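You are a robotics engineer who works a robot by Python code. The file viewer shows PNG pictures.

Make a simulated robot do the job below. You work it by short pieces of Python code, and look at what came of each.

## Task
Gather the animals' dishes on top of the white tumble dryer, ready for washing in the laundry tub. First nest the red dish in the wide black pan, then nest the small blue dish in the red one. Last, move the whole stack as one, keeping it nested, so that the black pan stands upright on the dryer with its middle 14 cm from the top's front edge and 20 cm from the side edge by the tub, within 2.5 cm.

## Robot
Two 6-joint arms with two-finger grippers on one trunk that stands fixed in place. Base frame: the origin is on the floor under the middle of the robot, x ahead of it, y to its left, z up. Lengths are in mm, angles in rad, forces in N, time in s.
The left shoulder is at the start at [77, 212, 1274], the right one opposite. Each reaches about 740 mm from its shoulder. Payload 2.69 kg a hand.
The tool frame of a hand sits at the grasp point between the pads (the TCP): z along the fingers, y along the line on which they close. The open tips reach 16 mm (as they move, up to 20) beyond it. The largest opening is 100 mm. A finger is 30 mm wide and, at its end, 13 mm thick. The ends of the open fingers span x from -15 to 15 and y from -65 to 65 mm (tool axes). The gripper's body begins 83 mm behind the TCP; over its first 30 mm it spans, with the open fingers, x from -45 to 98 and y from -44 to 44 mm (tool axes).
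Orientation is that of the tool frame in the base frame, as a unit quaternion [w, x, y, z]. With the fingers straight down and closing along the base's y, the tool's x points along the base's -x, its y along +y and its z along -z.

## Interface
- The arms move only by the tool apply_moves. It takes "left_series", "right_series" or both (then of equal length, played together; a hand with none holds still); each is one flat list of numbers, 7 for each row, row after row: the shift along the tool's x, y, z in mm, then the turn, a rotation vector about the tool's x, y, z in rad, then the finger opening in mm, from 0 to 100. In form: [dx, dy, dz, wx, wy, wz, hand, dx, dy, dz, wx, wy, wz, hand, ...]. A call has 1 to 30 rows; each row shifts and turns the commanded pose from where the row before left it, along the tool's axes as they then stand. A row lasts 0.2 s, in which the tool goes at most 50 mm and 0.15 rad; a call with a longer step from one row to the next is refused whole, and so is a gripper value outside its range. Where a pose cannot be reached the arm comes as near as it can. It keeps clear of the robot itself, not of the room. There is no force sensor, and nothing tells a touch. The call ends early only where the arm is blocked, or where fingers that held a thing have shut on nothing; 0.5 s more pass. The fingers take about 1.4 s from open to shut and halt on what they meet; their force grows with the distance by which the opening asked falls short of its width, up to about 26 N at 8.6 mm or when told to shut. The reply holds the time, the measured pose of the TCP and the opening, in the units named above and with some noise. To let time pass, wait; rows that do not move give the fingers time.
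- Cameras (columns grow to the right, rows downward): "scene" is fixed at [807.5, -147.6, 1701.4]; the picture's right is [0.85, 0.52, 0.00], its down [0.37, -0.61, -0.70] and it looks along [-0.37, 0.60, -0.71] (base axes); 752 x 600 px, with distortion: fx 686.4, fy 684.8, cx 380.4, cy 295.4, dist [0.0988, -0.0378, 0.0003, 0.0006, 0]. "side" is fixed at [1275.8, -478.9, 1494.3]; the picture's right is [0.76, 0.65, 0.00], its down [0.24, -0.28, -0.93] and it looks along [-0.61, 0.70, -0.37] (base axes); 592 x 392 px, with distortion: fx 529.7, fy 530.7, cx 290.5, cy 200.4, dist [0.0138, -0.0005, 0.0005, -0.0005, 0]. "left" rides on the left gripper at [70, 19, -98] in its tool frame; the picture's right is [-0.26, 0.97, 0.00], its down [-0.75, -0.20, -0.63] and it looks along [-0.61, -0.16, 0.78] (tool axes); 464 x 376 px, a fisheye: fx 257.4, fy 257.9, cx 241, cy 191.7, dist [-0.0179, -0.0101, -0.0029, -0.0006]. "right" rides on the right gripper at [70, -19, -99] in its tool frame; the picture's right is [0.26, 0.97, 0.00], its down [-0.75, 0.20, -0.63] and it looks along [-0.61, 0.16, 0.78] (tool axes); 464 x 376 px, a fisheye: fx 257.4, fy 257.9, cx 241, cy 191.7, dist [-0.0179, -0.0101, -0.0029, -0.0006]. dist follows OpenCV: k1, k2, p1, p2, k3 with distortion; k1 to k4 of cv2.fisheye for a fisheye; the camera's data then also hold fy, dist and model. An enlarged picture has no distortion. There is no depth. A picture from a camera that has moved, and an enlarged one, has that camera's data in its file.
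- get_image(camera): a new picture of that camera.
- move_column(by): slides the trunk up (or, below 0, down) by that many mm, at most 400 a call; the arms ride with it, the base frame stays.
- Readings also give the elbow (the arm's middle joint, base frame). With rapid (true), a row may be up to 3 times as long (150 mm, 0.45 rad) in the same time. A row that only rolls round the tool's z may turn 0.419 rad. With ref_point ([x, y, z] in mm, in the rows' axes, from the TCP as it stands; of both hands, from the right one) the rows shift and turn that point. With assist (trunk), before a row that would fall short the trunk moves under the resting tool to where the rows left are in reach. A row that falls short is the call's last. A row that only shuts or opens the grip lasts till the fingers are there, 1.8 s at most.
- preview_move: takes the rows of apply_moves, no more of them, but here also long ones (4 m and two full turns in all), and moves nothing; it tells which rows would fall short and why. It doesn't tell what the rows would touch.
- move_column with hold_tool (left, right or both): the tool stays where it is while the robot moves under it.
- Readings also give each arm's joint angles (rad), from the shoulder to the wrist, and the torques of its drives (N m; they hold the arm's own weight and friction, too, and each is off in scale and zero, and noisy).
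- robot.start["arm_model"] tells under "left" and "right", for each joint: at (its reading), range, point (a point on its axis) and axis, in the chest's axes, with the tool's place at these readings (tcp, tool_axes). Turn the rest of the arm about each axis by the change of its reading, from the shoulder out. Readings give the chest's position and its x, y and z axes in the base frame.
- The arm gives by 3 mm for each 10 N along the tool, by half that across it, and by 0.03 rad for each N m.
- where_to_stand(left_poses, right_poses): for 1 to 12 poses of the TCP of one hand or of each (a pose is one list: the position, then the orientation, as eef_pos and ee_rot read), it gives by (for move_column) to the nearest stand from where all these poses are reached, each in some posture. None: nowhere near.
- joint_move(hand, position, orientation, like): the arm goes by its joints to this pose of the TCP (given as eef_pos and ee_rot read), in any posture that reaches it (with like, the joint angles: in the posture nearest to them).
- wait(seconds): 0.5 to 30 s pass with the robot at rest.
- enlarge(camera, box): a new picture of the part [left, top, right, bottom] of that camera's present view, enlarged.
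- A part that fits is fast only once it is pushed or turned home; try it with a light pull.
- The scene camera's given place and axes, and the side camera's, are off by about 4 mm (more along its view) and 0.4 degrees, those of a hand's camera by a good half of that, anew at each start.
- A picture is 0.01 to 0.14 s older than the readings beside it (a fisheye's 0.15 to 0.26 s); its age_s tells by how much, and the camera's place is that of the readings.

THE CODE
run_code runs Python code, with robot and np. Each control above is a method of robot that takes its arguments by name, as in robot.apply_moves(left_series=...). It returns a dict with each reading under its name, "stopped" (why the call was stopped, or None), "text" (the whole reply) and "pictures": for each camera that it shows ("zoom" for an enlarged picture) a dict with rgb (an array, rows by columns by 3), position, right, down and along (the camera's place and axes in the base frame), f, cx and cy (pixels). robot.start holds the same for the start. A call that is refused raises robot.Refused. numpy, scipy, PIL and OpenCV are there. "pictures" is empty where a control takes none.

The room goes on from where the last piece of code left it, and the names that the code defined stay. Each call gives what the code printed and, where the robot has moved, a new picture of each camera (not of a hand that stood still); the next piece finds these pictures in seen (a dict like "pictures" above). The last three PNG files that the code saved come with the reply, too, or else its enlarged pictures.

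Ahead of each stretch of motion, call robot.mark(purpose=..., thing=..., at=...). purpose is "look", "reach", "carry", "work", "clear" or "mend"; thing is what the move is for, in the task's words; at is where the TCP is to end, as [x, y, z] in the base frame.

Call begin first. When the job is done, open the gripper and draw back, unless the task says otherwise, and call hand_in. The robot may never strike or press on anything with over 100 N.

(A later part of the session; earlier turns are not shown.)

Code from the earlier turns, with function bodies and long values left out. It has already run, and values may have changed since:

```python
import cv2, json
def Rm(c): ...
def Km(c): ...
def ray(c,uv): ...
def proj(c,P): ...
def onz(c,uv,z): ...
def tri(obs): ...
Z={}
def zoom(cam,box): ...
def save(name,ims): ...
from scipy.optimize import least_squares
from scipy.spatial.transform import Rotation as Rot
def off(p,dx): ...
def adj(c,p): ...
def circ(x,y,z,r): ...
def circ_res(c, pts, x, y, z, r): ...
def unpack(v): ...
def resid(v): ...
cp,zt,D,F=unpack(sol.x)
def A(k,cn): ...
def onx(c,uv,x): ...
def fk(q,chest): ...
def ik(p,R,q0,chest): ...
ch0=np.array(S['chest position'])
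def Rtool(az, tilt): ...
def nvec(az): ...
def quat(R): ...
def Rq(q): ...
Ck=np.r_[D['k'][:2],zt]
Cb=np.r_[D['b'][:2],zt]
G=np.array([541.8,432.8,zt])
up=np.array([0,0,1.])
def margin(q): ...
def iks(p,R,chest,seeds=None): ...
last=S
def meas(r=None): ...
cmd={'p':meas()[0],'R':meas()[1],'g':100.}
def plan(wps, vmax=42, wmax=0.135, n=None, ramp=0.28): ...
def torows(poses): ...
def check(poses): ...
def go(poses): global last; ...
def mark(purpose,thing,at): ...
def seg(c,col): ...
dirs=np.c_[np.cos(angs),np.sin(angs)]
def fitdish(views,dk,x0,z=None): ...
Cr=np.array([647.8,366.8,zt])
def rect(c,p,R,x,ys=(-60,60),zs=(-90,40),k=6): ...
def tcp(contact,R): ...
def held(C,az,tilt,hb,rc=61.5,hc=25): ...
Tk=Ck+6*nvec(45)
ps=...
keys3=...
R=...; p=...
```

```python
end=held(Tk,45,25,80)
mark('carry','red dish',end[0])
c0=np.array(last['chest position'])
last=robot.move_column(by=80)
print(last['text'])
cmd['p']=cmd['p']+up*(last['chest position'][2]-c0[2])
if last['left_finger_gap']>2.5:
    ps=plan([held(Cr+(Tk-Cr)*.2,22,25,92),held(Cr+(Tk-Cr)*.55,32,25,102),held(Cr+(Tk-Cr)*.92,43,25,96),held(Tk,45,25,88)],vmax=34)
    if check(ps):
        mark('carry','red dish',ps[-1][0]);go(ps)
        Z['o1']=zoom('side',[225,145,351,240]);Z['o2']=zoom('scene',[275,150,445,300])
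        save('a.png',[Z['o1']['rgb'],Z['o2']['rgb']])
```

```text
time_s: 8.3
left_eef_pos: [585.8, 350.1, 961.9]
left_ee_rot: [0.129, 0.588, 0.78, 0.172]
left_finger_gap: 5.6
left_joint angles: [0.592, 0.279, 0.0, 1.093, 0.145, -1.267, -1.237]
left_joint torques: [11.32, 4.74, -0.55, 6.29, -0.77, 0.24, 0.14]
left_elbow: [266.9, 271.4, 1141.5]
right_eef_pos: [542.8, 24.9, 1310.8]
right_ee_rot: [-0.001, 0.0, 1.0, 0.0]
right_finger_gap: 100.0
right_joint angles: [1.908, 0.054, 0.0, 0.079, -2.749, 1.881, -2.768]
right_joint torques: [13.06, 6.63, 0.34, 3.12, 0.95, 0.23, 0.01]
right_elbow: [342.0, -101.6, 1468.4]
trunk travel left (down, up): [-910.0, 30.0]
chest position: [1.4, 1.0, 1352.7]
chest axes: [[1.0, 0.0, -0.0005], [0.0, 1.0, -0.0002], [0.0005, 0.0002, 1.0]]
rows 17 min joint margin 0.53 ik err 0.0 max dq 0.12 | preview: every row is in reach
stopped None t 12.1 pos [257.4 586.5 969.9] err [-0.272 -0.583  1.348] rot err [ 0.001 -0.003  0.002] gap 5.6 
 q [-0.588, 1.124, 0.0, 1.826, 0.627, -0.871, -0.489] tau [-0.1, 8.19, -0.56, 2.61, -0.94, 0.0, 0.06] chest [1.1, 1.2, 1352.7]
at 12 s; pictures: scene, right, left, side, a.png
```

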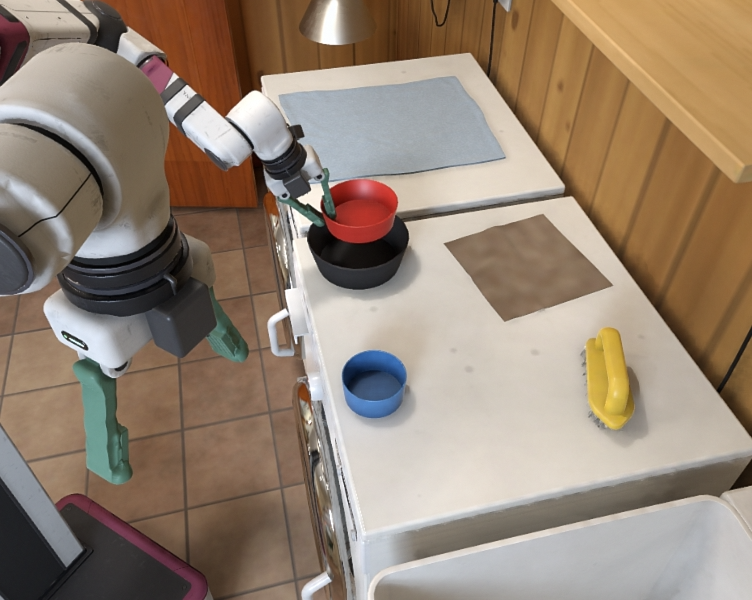

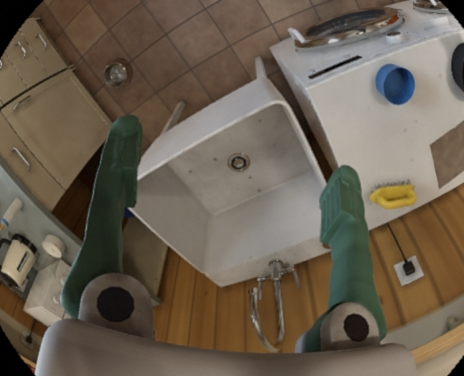

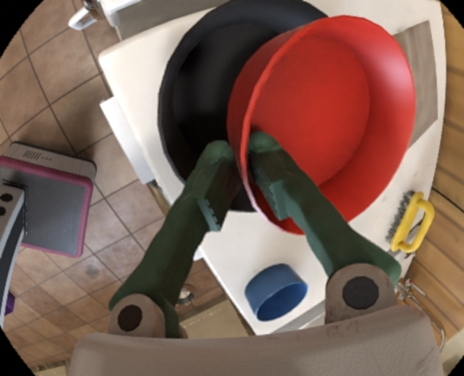

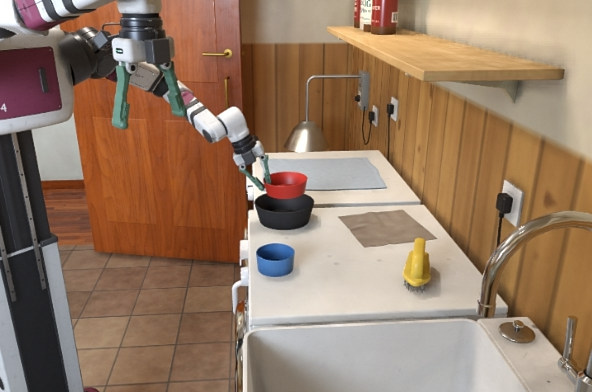

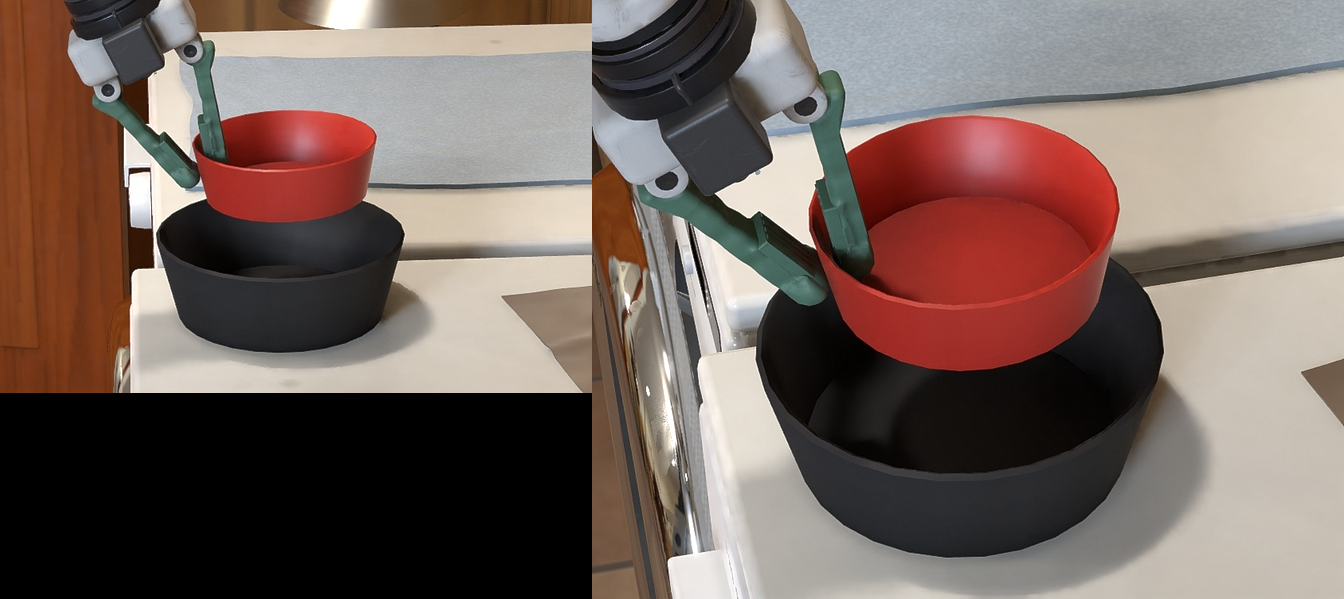

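```python
def fitrz(c,pts,C,r0,z0):
    s=least_squares(lambda v:circ_res(c,pts,C[0],C[1],zt+v[1],v[0]),[r0,z0]);return s.x,np.abs(s.fun).max()
print('pan floor',fitrz(A('sc_k','scene'),[(155,365),(185,305),(240,262),(300,243),(370,235),(440,241),(510,270),(565,315),(590,355)],Ck,72,4))
print('pan inner rim',fitrz(A('sc_k','scene'),[(88,268),(142,356),(260,423),(335,437),(415,435),(492,416),(555,386),(604,348),(652,260)],Ck,86,60))
print('red floor',fitrz(A('sc_r2','scene'),[(150,330),(190,238),(270,186),(350,174),(440,194),(520,250),(565,330),(568,400)],Cr,55,4))
def dishpts(dk,C,tx,ty):
    h,rr,rb=D[dk][2:];R=Rot.from_rotvec([tx,ty,0]).as_matrix()
    return np.r_[circ(0,0,h,rr),circ(0,0,0,rb)]@R.T+C
def fit5(views,dk,C0):
    sup=[(seg(c,dk)@dirs.T).max(0)+.5 for c in views]
    def f(v):
        P=dishpts(dk,v[:3],v[3]/100,v[4]/100)
        return np.concatenate([((proj(c,P)@dirs.T).max(0)-s)/c['f']*np.linalg.norm(P.mean(0)-c['position']) for c,s in zip(views,sup)])
    s=least_squares(f,np.r_[C0,0,0],loss='cauchy',f_scale=.7)
    return s.x[:3],Rot.from_rotvec([s.x[3]/100,s.x[4]/100,0]).as_matrix(),float(np.median(np.abs(s.fun)))
def crop(c,box):
    c=dict(c);im=np.full_like(c['rgb'],255);l,t,r,b=box;im[t:b,l:r]=c['rgb'][t:b,l:r];c['rgb']=im;return c
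Cd,Rd,e=fit5([crop(A('o1','side'),(180,90,400,240)),crop(A('o2','scene'),(200,90,560,400)),adj(seen['left'],cp['left'])],'r',Tk+88*up)
n=nvec(45);t=np.cross(up,n);p,R=meas()
print('dish rel pan (n,t,z)',(Cd-Ck)@n,(Cd-Ck)@t,Cd[2]-zt,'tilt',np.degrees(Rd[:,2]@n),np.degrees(Rd[:,2]@t),e)
print('contact in dish',Rd.T@(p+10*R[:,2]-Cd)@np.c_[n,t,up])
im=Z['o2']['rgb'].copy()
for u in proj(A('o2','scene'),np.r_[dishpts('k',Ck,0,0)[::4]]): cv2.circle(im,tuple(int(round(x)) for x in u),1,(0,255,0),-1)
save('a.png',[im,rect(A('o1','side'),p,R,-11,zs=(-60,40))])
```

```text
pan floor (array([70.208,  5.087]), np.float64(0.951827637562852))
pan inner rim (array([86.998, 61.333]), np.float64(0.9732070039508156))
red floor (array([55.036,  4.061]), np.float64(0.32382891088605925))
dish rel pan (n,t,z) 4.721569193308849 1.7472587258770687 90.38563129720626 tilt -2.6323503232971297 -0.6035522174787821 0.35580972860801485
contact in dish [-59.671  -1.734  26.747]
at 12 s; pictures: a.png
```

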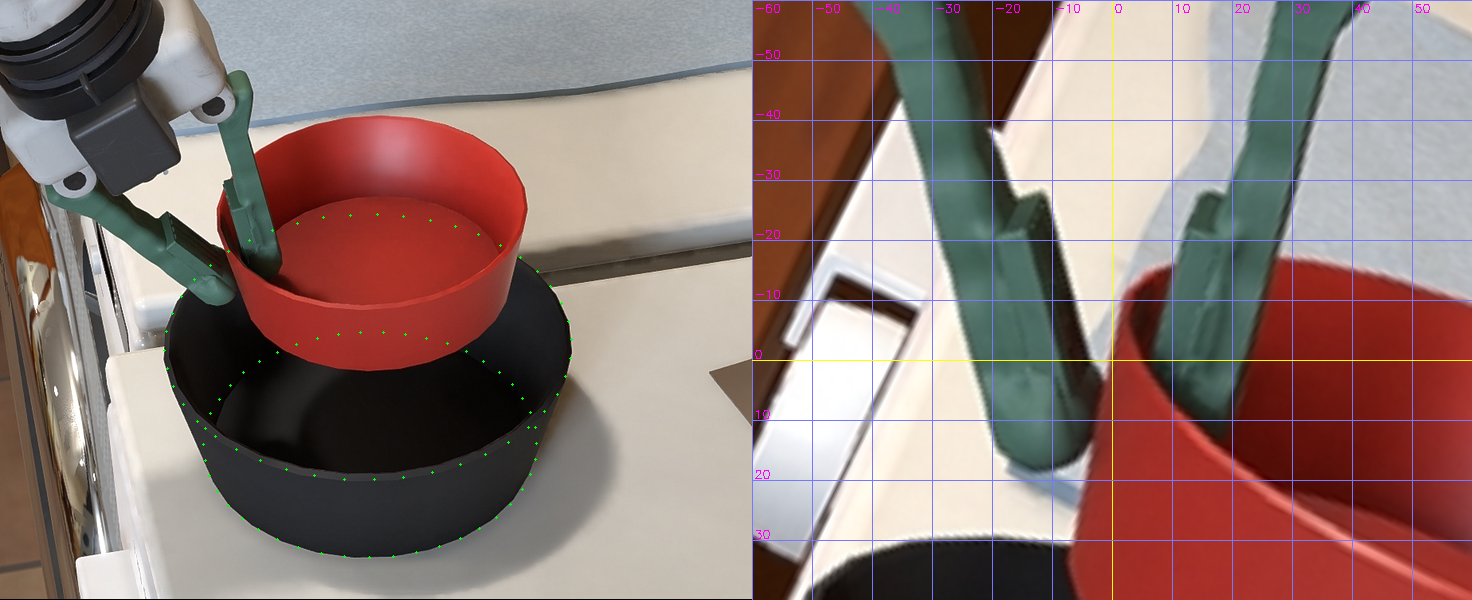

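```python
def at2(C,az,nn,tt,z,tilt,g=0.):
    n=nvec(az);R=Rtool(az,tilt);return (tcp(C+nn*n+tt*np.cross(up,n)+z*up,R),R,g)
ps=plan([at2(Ck,45,-51.5,-1.5,80,20),at2(Ck,45,-48,-1.5,46,15.4),at2(Ck,45,-49.3,-1.5,38.8,8),at2(Ck,45,-50.2,-1.5,31.7,1)],vmax=15,wmax=.06)
if check(ps):
    mark('carry','red dish',ps[-1][0]);go(ps)
    Z['o1']=zoom('side',[230,165,335,235]);Z['o2']=zoom('scene',[290,185,430,297])
    save('a.png',[Z['o1']['rgb'],Z['o2']['rgb']])
    p,R=meas();lc=adj(seen['left'],cp['left'])
    Cd,Rd,e=fit5([lc],'r',Tk+5*up)
    print('dish rel pan (n,t,z)',(Cd-Ck)@n,(Cd-Ck)@t,Cd[2]-zt,'tilt',np.degrees(Rd[:,2]@n),np.degrees(Rd[:,2]@t),e)
```

```text
rows 13 min joint margin 0.58 ik err 0.0 max dq 0.08 | preview: every row is in reach
stopped None t 15.0 pos [264.1 594.3 889.1] err [-1.245  1.665  0.913] rot err [-0.001  0.001  0.001] gap 5.6 
 q [-0.066, 0.918, 0.0, 1.175, 0.967, -1.258, -1.129] tau [3.38, 9.83, -0.54, 2.74, -0.6, -0.35, 0.15] chest [0.3, 0.4, 1353.3]
dish rel pan (n,t,z) 5.126594487170189 1.9224180579970171 91.82759216652994 tilt -3.529277856144875 0.1422694446316386 0.2473143647731529
at 15 s; pictures: scene, left, side, a.png
```

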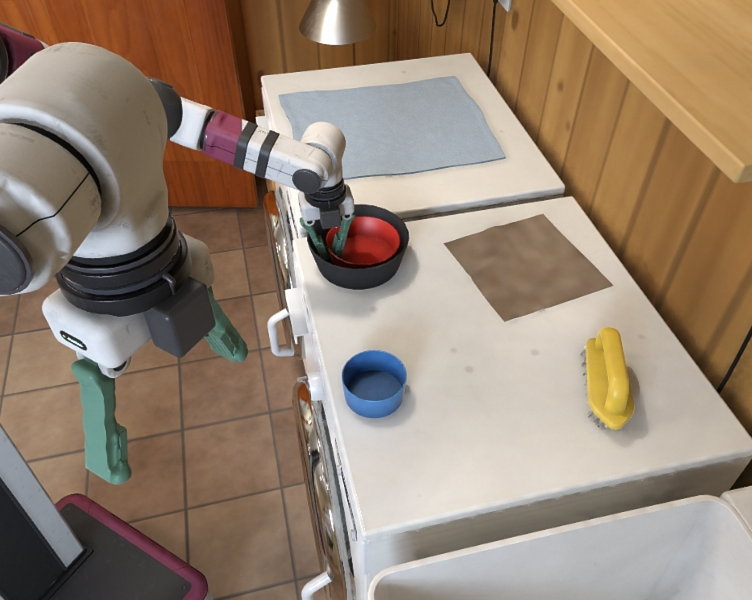

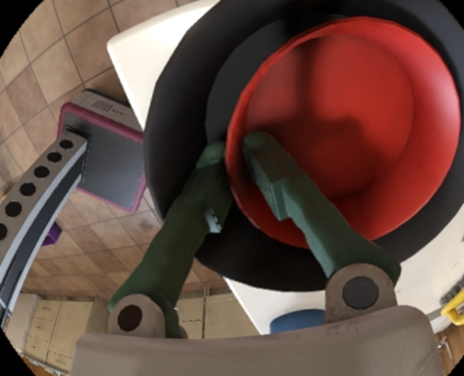

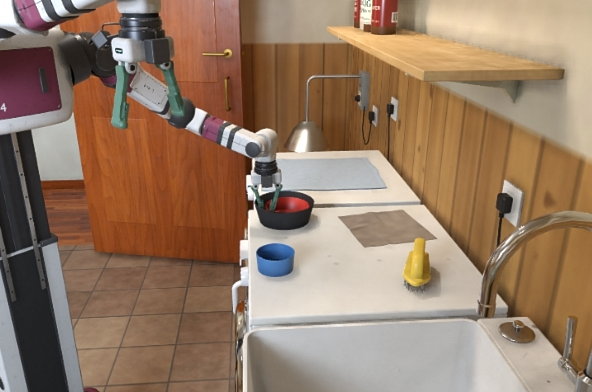

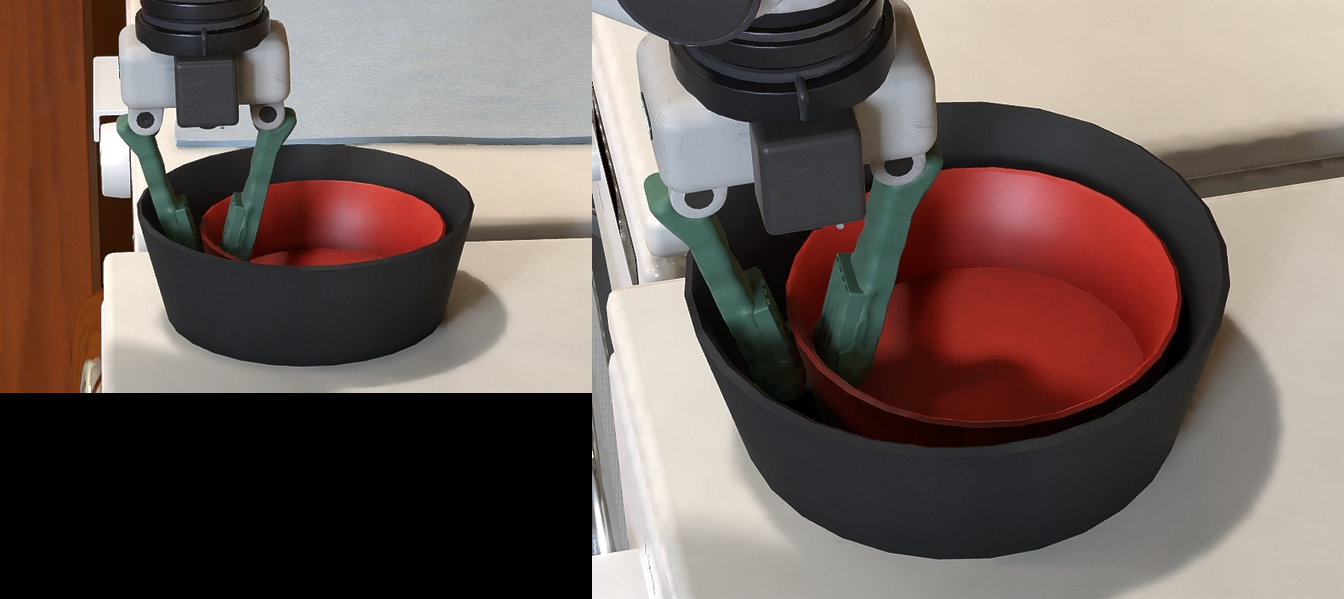

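```python
def rep(Cd,Rd,e,ref=None):
    ref=Ck if ref is None else ref
    print('rel (n,t,z) %.1f %.1f %.1f tilt %.1f %.1f err %.2f'%((Cd-ref)@n,(Cd-ref)@t,Cd[2]-zt,np.degrees(Rd[:,2]@n),np.degrees(Rd[:,2]@t),e))
rep(*fit5([crop(adj(seen['left'],cp['left']),(200,0,464,270))],'r',Tk+5*up))
def fitrim(obs,r,C0,free_tilt=True):
    def f(v):
        R=Rot.from_rotvec([v[3]/100,v[4]/100,0]).as_matrix();out=[]
        for c,pts in obs:
            d=ray(c,pts);s=((v[:3]-c['position'])@R[:,2])/(d@R[:,2]);X=c['position']+d*s[:,None]
            out+=list(np.linalg.norm(X-v[:3],axis=1)-r)
        return np.r_[out,v[3:]*(0.01 if free_tilt else 100)]
    s=least_squares(f,np.r_[C0,0,0]);return s.x[:3],Rot.from_rotvec([s.x[3]/100,s.x[4]/100,0]).as_matrix(),float(np.abs(s.fun).max())
rep(*fitrim([(A('o2','scene'),off([(787,298),(803,240),(945,167),(1000,167),(1060,181),(1120,208),(1165,252),(1181,300),(1160,360),(1090,410),(990,427),(890,412),(815,365)],592)),(A('o1','side'),[(200,224),(215,203),(280,182),(330,180),(390,189),(432,205),(446,226),(435,242)])],65.8,Tk+45*up))
```

```text
rel (n,t,z) 7.8 2.7 10.2 tilt 1.5 -0.2 err 0.16
rel (n,t,z) 8.6 -0.4 47.9 tilt 0.8 -0.3 err 1.79
at 15 s; pictures: none, as the robot has not moved
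```

```python
p1=cmd['p']-2*up
mark('carry','red dish',p1)
go([(p1,cmd['R'],0.)])
out=p1+60*up-6*n
mark('clear','red dish',out)
go([(p1,cmd['R'],14.)])
Z['o2']=zoom('scene',[290,185,430,297]);save('a.png',[Z['o2']['rgb']])
azb=40
hb=at2(Cb,azb,-48,0,45.6+28,4,24.)
ps=plan([(p1+28*up-3*n,cmd['R'],14.),(out,cmd['R'],14.),((out+hb[0])/2+16*up,Rtool(42,4),22.),(hb[0]+14*up+(out-hb[0])*.08,hb[1],24.),hb],vmax=34)
print(np.array([p[0] for p in ps]).round());check(ps)
```

```text
stopped None t 15.6 pos [265.2 592.4 887.7] err [-0.145 -0.235  1.513] rot err [-0.004  0.     0.   ] gap 5.6 
 q [-0.065, 0.915, 0.0, 1.173, 0.965, -1.255, -1.129] tau [3.39, 9.36, -0.5, 2.62, -0.42, -0.2, 0.03] chest [0.2, 0.3, 1353.3]
stopped None t 16.6 pos [265.8 593.2 886.8] err [0.455 0.565 0.613] rot err [-0.    -0.001  0.   ] gap 13.7 
 q [-0.059, 0.913, 0.0, 1.164, 0.963, -1.255, -1.136] tau [2.7, 9.82, -0.59, 2.64, -0.51, -0.53, 0.13] chest [-0.0, 0.2, 1352.4]
[[265. 592. 890.]
 [264. 591. 902.]
 [263. 590. 923.]
 [261. 588. 947.]
 [271. 574. 950.]
 [292. 547. 952.]
 [319. 514. 954.]
 [345. 482. 954.]
 [366. 455. 954.]
 [388. 428. 952.]
 [408. 402. 950.]
 [425. 381. 946.]
 [436. 368. 941.]
 [442. 360. 933.]
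 [444. 357. 930.]]
rows 15 min joint margin 0.21 ik err 0.0 max dq 0.12 | preview: every row is in reach
at 17 s; pictures: scene, left, side, a.png
```

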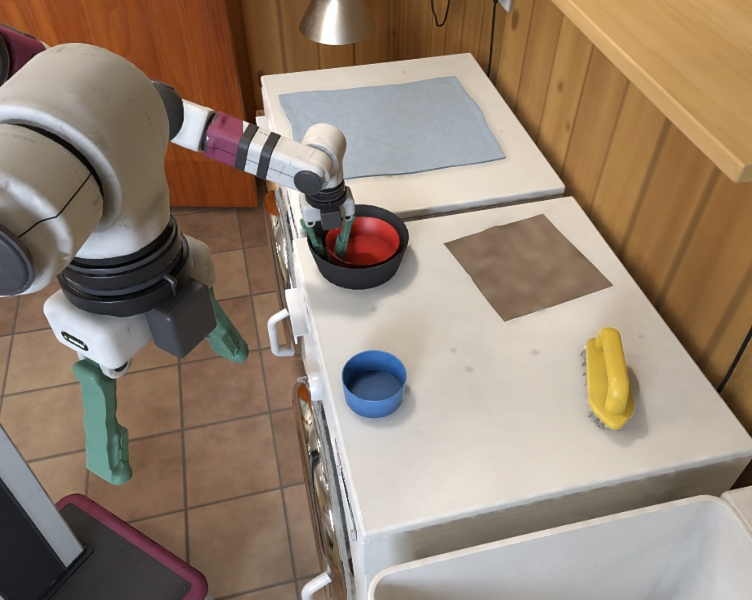

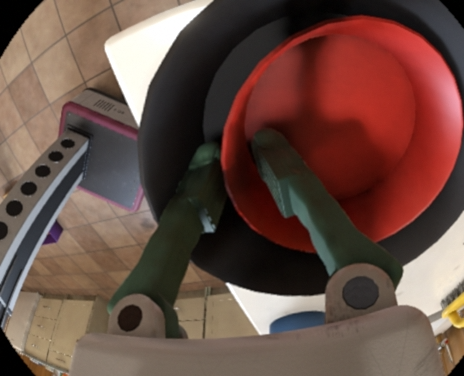

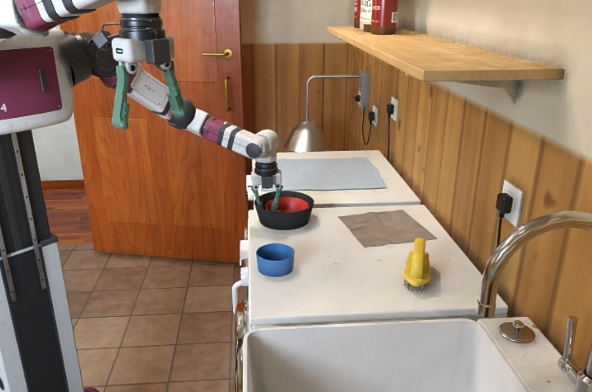

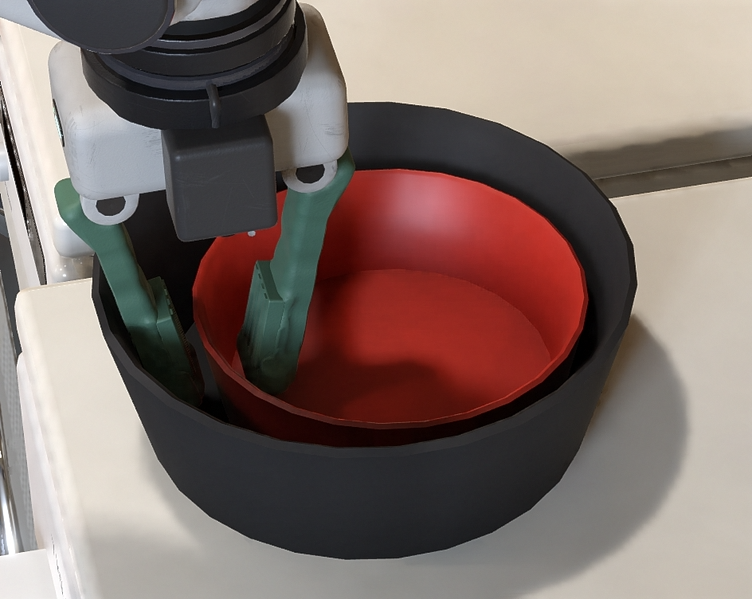

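```python
out=p1+60*up-8*n
ps=plan([(p1+26*up-4.5*n,cmd['R'],14.),(out,cmd['R'],14.),((out+hb[0])/2+16*up,Rtool(42,4),24.),(hb[0]+14*up+(out-hb[0])*.08,hb[1],24.),hb],vmax=34)
ps=[(p,R,14. if g<19 else 24.) for p,R,g in ps]
if check(ps):
    mark('reach','small blue dish',ps[-1][0]);go(ps)
Z['b3']=zoom('side',[226,215,340,291]);Z['k3']=zoom('scene',[290,185,430,297]);Z['lb3']=zoom('left',[190,30,420,260])
print(fitdish([crop(A('b3','side'),(100,100,500,390))],'b',[480,390]))
rep(*fit5([A('lb3','left')],'b',Cb),ref=Cb)
save('a.png',[Z['b3']['rgb'],Z['k3']['rgb']])
```

```text
rows 15 min joint margin 0.21 ik err 0.0 max dq 0.12 | preview: every row is in reach
stopped None t 20.0 pos [444.  360.  929.4] err [ 0.244  2.541 -0.664] rot err [0.006 0.001 0.004] gap 24.0 
 q [0.326, 0.337, 0.0, 1.473, 0.298, -1.745, -0.82] tau [8.55, 4.83, -0.46, 5.21, -0.65, -0.06, 0.11] chest [-0.2, -0.2, 1352.5]
(array([481.354, 388.35 ]), 0.6892292613260917)
rel (n,t,z) 1.6 0.2 1.9 tilt -1.1 0.6 err 0.23
at 20 s; pictures: scene, left, side, a.png
```

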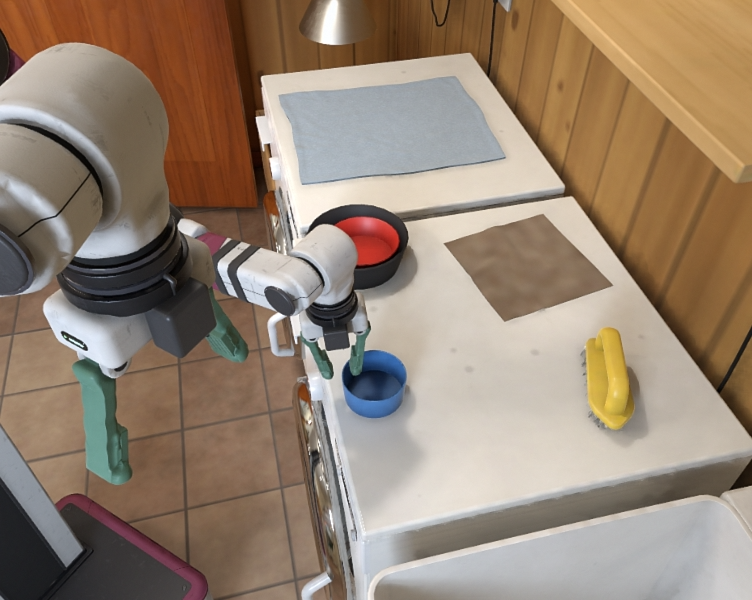

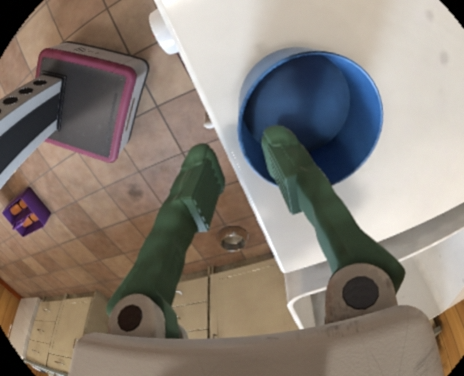

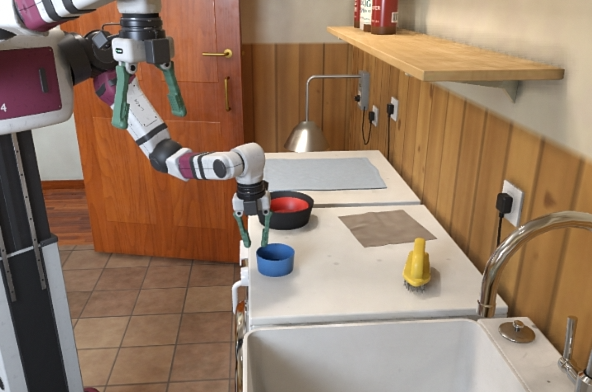

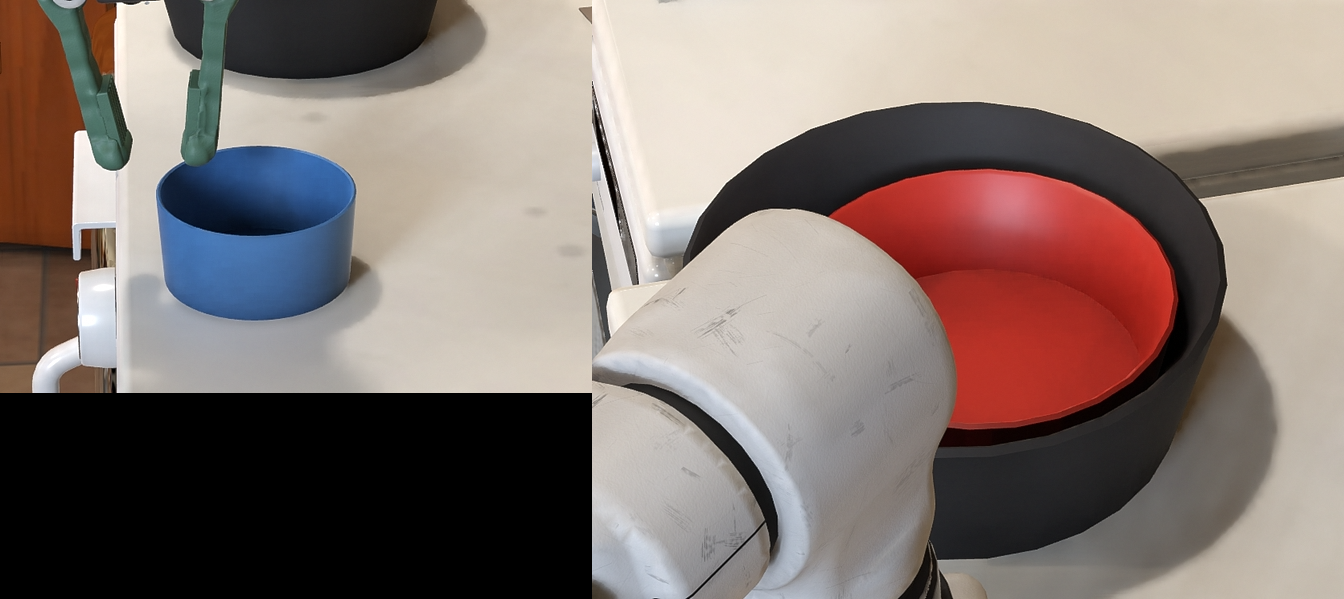

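```python
Cr2,Rr2,e=fitrim([(A('k3','scene'),off([(830,216),(848,201),(890,180),(942,169),(1000,170),(1057,182),(1107,206),(1145,233),(1170,266),(1177,302),(1170,335),(1152,365),(1120,393),(1080,414),(1030,426),(975,429)],592))],65.8,Tk+45*up,False);rep(Cr2,Rr2,e)
gb=at2(Cb,azb,-46,-.8,38,4,24.)
ps=plan([gb],vmax=16)
mark('reach','small blue dish',gb[0]);go(ps)
zz=zoom('side',[226,215,340,291]);c_,e_=fitdish([crop(adj(zz,cp['side']),(100,100,500,390))],'b',[480,390]);print(c_,e_)
if np.linalg.norm(c_-Cb[:2])<4:
    go([(cmd['p'],cmd['R'],0.)])
Z['b3']=zoom('side',[226,215,340,291]);Z['lb3']=zoom('left',[170,20,440,270])
rep(*fit5([A('lb3','left')],'b',Cb),ref=Cb)
save('a.png',[Z['b3']['rgb'],Z['lb3']['rgb']])
```

```text
rel (n,t,z) 4.0 -10.2 55.7 tilt 0.0 -0.0 err 2.02
stopped None t 21.3 pos [445.1 358.5 894.7] err [-0.702  0.368  0.236] rot err [0.006 0.001 0.004] gap 24.0 
 q [0.333, 0.304, 0.0, 1.328, 0.262, -1.609, -0.853] tau [7.92, 4.68, -0.58, 5.5, -0.64, -0.23, 0.18] chest [-0.0, -0.2, 1352.5]
[481.41  388.313] 0.6573203406822873
stopped None t 22.4 pos [445.1 358.5 894.5] err [-0.702  0.368  0.036] rot err [-0.002 -0.002  0.004] gap 4.7 
 q [0.328, 0.302, 0.0, 1.335, 0.255, -1.604, -0.853] tau [8.27, 4.2, -0.59, 5.33, -0.69, -0.15, 0.1] chest [-0.1, -0.1, 1352.5]
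rel (n,t,z) -1.7 1.2 1.7 tilt -1.3 -0.1 err 0.26
at 22 s; pictures: scene, left, side, a.png
```

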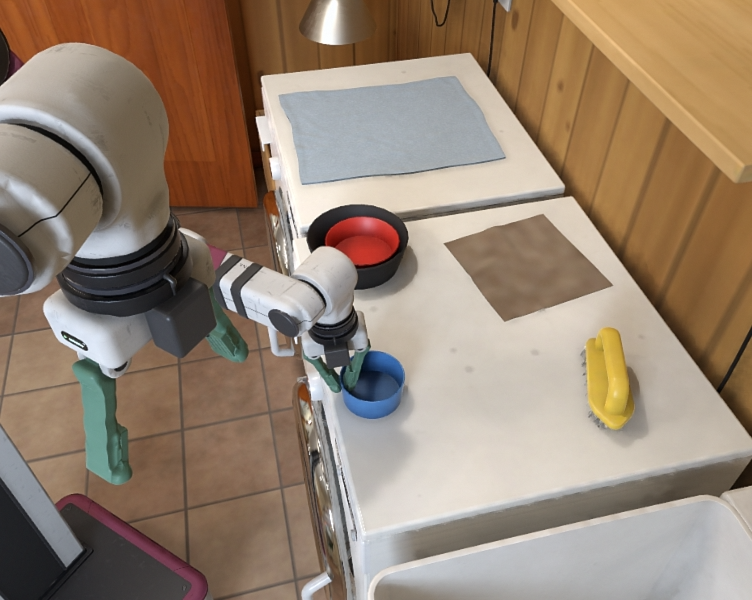

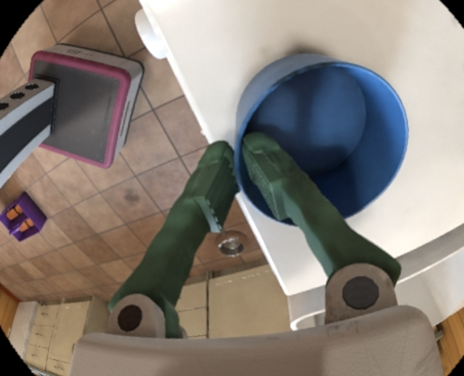

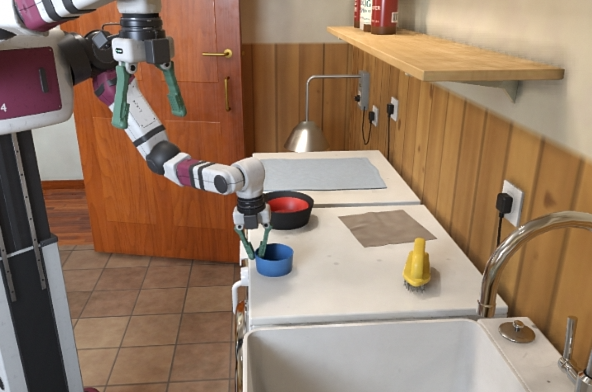

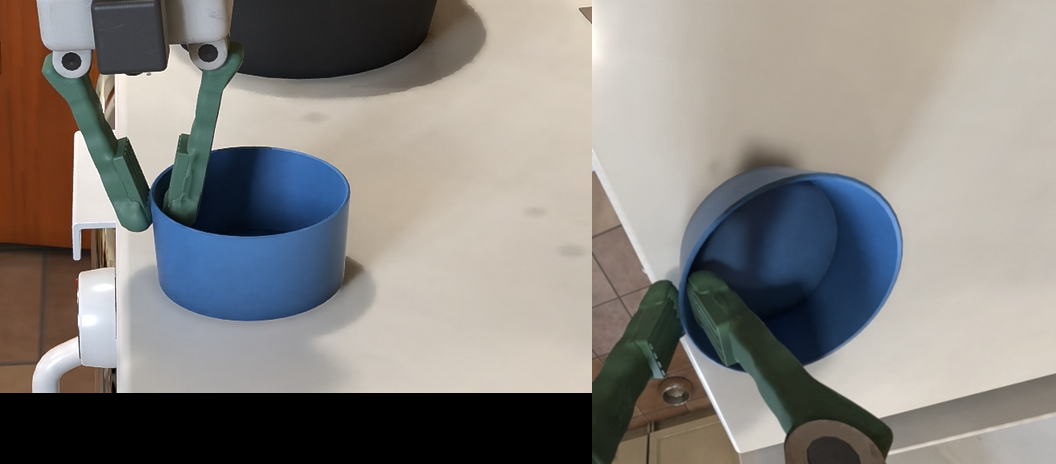

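```python
Z['k4']=zoom('scene',[293,192,425,297]);Z['k5']=zoom('side',[235,178,334,244])
def heldb(C,az,hb,tilt=4): return at2(C,az,-43.5,0,38+hb,tilt)
Tb=Ck+14*n
ps=plan([(cmd['p']+45*up,cmd['R'],0.),heldb(Cb+(Tb-Cb)*.18,41,80),heldb(Cb+(Tb-Cb)*.5,43,95),heldb(Cb+(Tb-Cb)*.9,45,92),heldb(Tb,45,80)],vmax=30)
if check(ps):
    mark('carry','small blue dish',ps[-1][0]);go(ps)
    Z['o1']=zoom('side',[225,145,351,240]);Z['o2']=zoom('scene',[275,150,445,300])
    save('a.png',[Z['o1']['rgb'],Z['o2']['rgb']])
save('b.png',[Z['k4']['rgb'],Z['k5']['rgb']])
```

```text
rows 17 min joint margin 0.15 ik err 0.0 max dq 0.12 | preview: every row is in reach
stopped None t 26.2 pos [277.8 608.9 974.6] err [-0.752  0.937  0.136] rot err [-0.001  0.001  0.006] gap 4.7 
 q [-0.195, 1.176, 0.0, 1.45, 1.161, -1.283, -0.951] tau [3.19, 10.83, -0.59, 1.95, -0.72, -0.15, 0.09] chest [-0.1, 0.1, 1352.5]
at 26 s; pictures: scene, left, side, a.png, b.png
```

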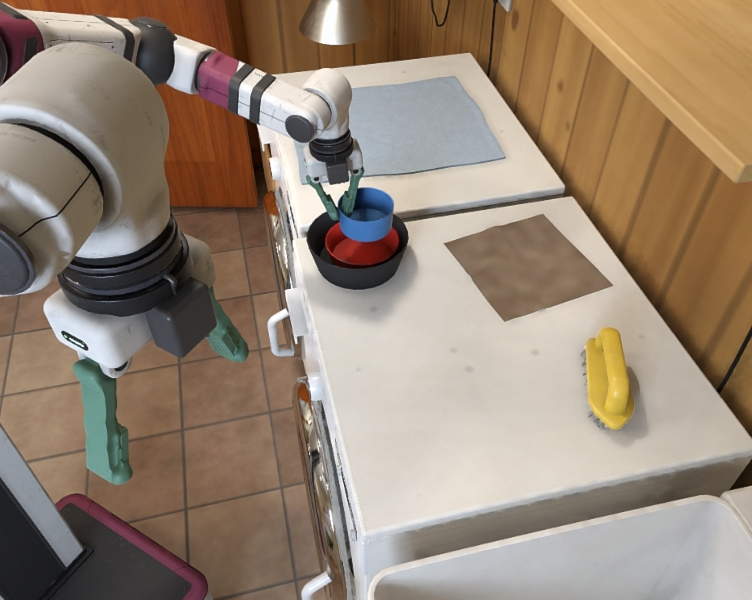

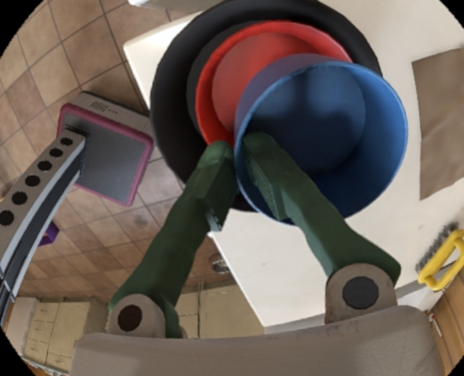

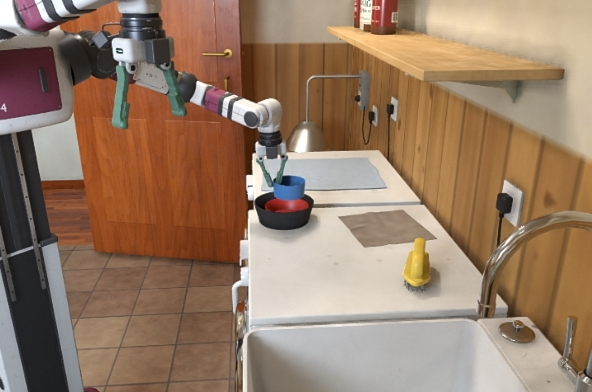

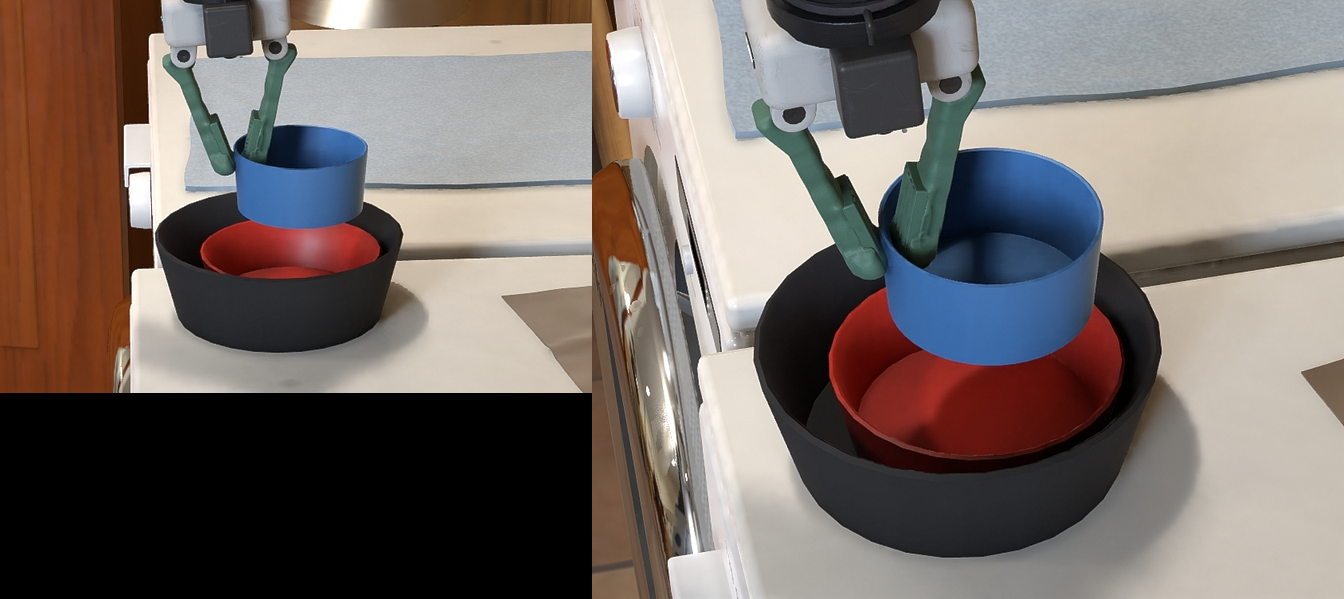

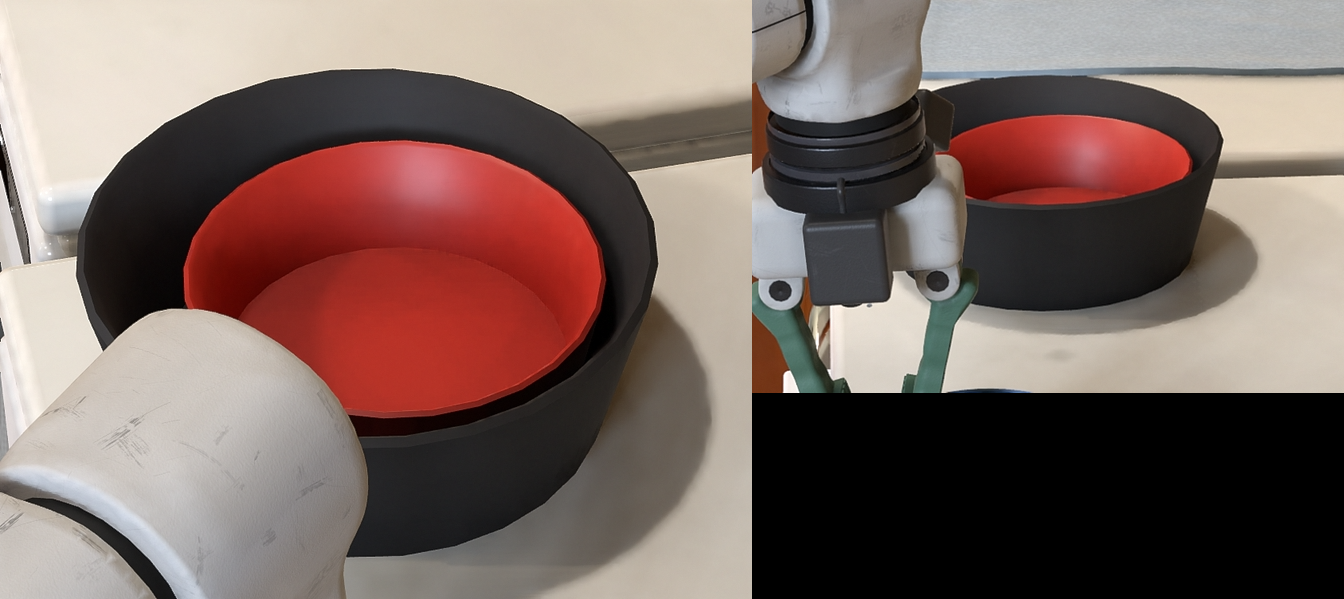

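```python
Cr2,Rr2,e=fitrim([(A('k4','scene'),[(184,272),(192,238),(211,209),(242,183),(280,162),(325,148),(375,141),(420,141),(470,150),(515,166),(552,190),(582,216),(600,248),(606,282),(599,315),(580,348),(546,377),(505,398),(455,412),(400,417)]),
 (A('k5','side'),off([(965,134),(1010,120),(1075,114),(1140,121),(1175,137),(1193,160),(1188,176)],752)),
 (A('o1','side'),[(200,251),(207,237),(230,224),(208,267),(381,249),(374,235)]),
 (A('o2','scene'),off([(829,372),(832,345),(850,312),(840,400),(880,437),(945,459),(1010,459),(1075,438),(1115,395),(1124,362)],592))],65.8,Tk+45*up,False);rep(Cr2,Rr2,e)
Ck2,_,e=fitrim([(A('k4','scene'),[(76,272),(85,210),(121,154),(214,97),(332,71),(393,69),(456,77),(566,119),(636,184),(657,262),(608,352),(556,394),(491,425),(414,444)]),
 (A('k5','side'),off([(1040,75),(1130,83),(1190,104),(1223,140),(1190,183),(1130,202),(1050,210),(972,204)],752))],89.8,Ck+60*up,False);rep(Ck2,_,e)
Cd,Rd,e=fit5([crop(A('o1','side'),(225,115,380,240)),crop(A('o2','scene'),(270,140,530,380))],'b',Tb+80*up);rep(Cd,Rd,e)
rep(*fit5([crop(adj(seen['left'],cp['left']),(220,30,430,250))],'b',Tb+80*up))
Cd,Rd,e=fit5([crop(A('o1','side'),(225,115,380,240)),crop(A('o2','scene'),(270,140,530,380)),crop(adj(seen['left'],cp['left']),(220,30,430,250))],'b',Tb+80*up);rep(Cd,Rd,e)
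p,R=meas();print('contact',(p+10*R[:,2]-Ck)@np.c_[n,t,up])
save('a.png',[rect(A('o1','side'),Ck+60*up,np.c_[t,n,-up],0,ys=(-100,100),zs=(-110,60),k=5)])
```

```text
rel (n,t,z) 7.5 -1.2 48.0 tilt -0.0 -0.0 err 3.41
rel (n,t,z) -1.2 0.3 59.8 tilt 0.0 -0.0 err 2.36
rel (n,t,z) 14.5 1.6 79.9 tilt -0.1 0.4 err 0.23
rel (n,t,z) 15.1 2.5 83.4 tilt -1.1 -0.4 err 0.86
rel (n,t,z) 14.5 0.1 80.8 tilt -0.5 1.1 err 0.53
contact [-29.358   1.204 118.136]
at 26 s; pictures: a.png
```

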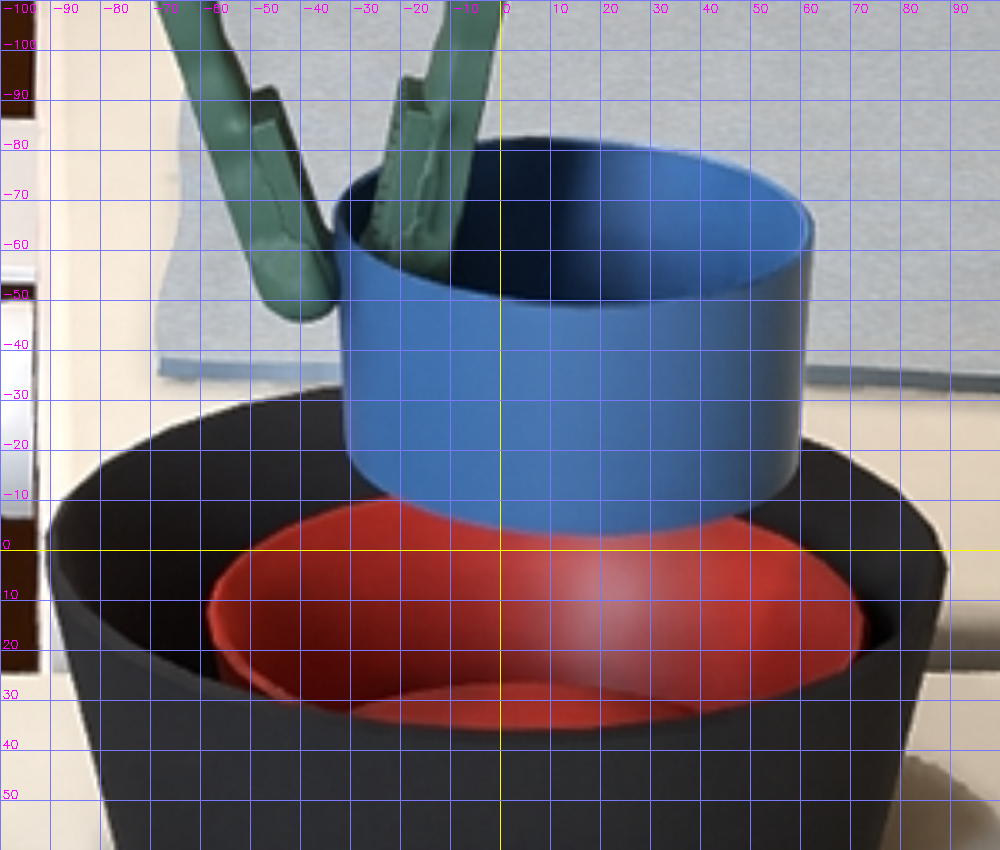

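```python
p2=cmd['p']-69.8*up-1.5*t
ps=plan([(p2,cmd['R'],0.)],vmax=15,ramp=.35)
mark('carry','small blue dish',p2);go(ps)
Z['o1']=zoom('side',[230,165,335,235]);Z['o2']=zoom('scene',[290,185,430,297]);lc=adj(robot.get_image(camera='left')['pictures']['left'],cp['left'])
rep(*fit5([crop(lc,(220,30,430,250))],'b',Tb+10*up))
save('a.png',[Z['o2']['rgb'],rect(A('o1','side'),Ck+60*up,np.c_[t,n,-up],0,ys=(-100,100),zs=(-50,70),k=5)])
```

```text
stopped None t 28.2 pos [279.1 607.4 905. ] err [-0.512  0.497  0.336] rot err [-0.003  0.002  0.006] gap 4.7 
 q [-0.054, 0.951, 0.0, 1.187, 0.97, -1.241, -1.119] tau [3.8, 10.52, -0.55, 2.75, -0.71, -0.09, 0.06] chest [-0.3, 0.1, 1352.5]
rel (n,t,z) 12.6 -0.0 14.0 tilt 1.0 -1.1 err 0.34
at 28 s; pictures: scene, left, side, a.png
```

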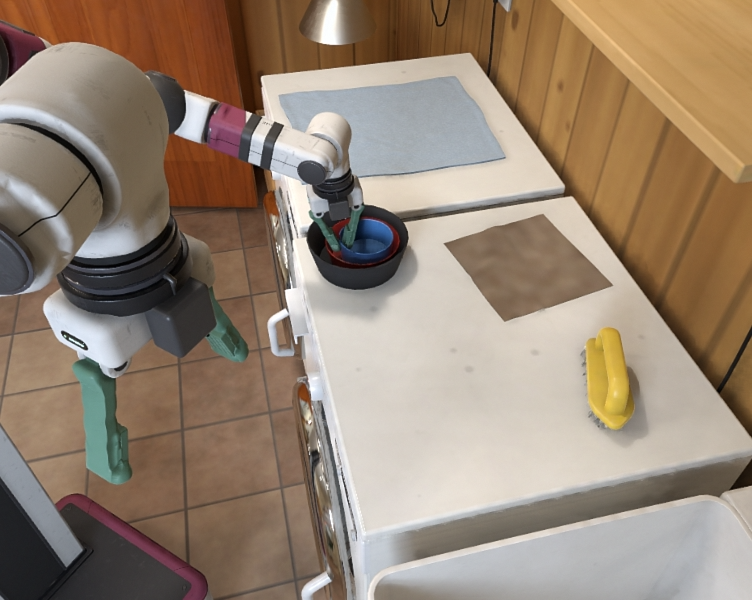

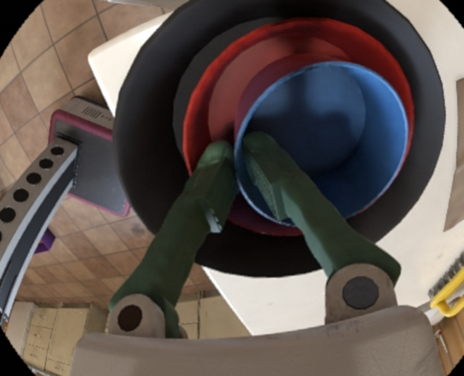

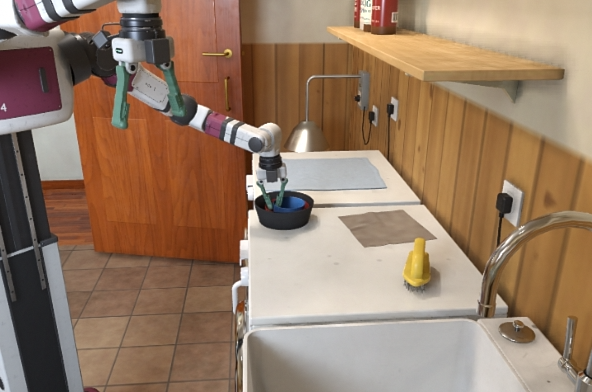

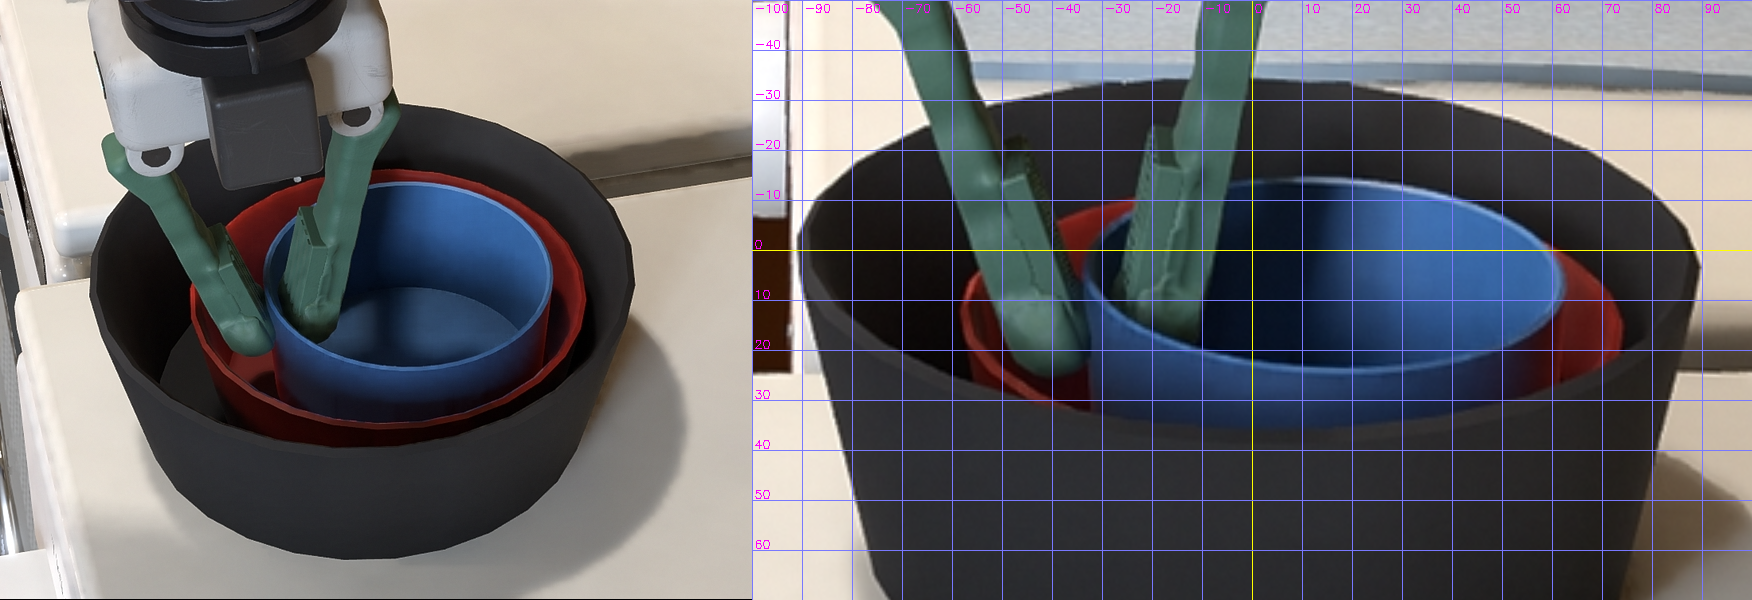

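```python
Ck2=np.r_[Ck2[:2],zt]
o=cmd['p']+30*up-2*n
mark('clear','small blue dish',o)
go([(cmd['p'],cmd['R'],12.5)])
def onwall(C,az,z,tilt,g): return at2(C,az,-(79.7+(z-33)*.227),0,z,tilt,g)
hk=onwall(Ck2,45,78,26,16.)
ps=plan([(o,cmd['R'],12.5),at2(Ck2,45,-58,0,94,15,16.),at2(Ck2,45,-86,0,90,24,16.),hk],vmax=20,wmax=.09)
ps=[(p,R,12.5 if g<14 else 16.) for p,R,g in ps]
print(np.array([(p+10*R[:,2]-Ck2)@np.c_[n,t,up] for p,R,g in ps]).round())
if check(ps):
    mark('reach','black pan',ps[-1][0]);go(ps)
Z['o1']=zoom('side',[215,158,335,238]);Z['o2']=zoom('scene',[275,175,430,299])
save('a.png',[Z['o2']['rgb'],rect(A('o1','side'),Ck2+60*up,np.c_[t,n,-up],0,ys=(-130,100),zs=(-60,70),k=4)])
```

```text
stopped None t 28.9 pos [278.4 606.6 905.1] err [-1.212 -0.303  0.436] rot err [-0.     0.003  0.001] gap 12.9 
 q [-0.052, 0.951, 0.0, 1.185, 0.97, -1.239, -1.115] tau [2.82, 10.41, -0.56, 2.96, -0.63, -0.11, 0.13] chest [-0.3, -0.0, 1352.5]
[[-28.  -2.  53.]
 [-29.  -2.  66.]
 [-31.  -2.  79.]
 [-40.  -1.  89.]
 [-56.  -0.  94.]
 [-71.   0.  93.]
 [-85.   0.  90.]
 [-89.  -0.  82.]
 [-90.  -0.  78.]]
rows 9 min joint margin 0.54 ik err 0.0 max dq 0.19 | preview: every row is in reach
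stopped None t 31.1 pos [231.9 562.4 933.5] err [-0.269  0.418  0.023] rot err [0.007 0.002 0.   ] gap 16.1 
 q [-0.611, 0.934, 0.0, 1.834, 0.452, -0.88, -0.517] tau [-0.76, 8.0, -0.55, 3.35, -0.68, -0.04, 0.11] chest [0.1, 0.2, 1352.5]
at 31 s; pictures: scene, left, side, a.png
```

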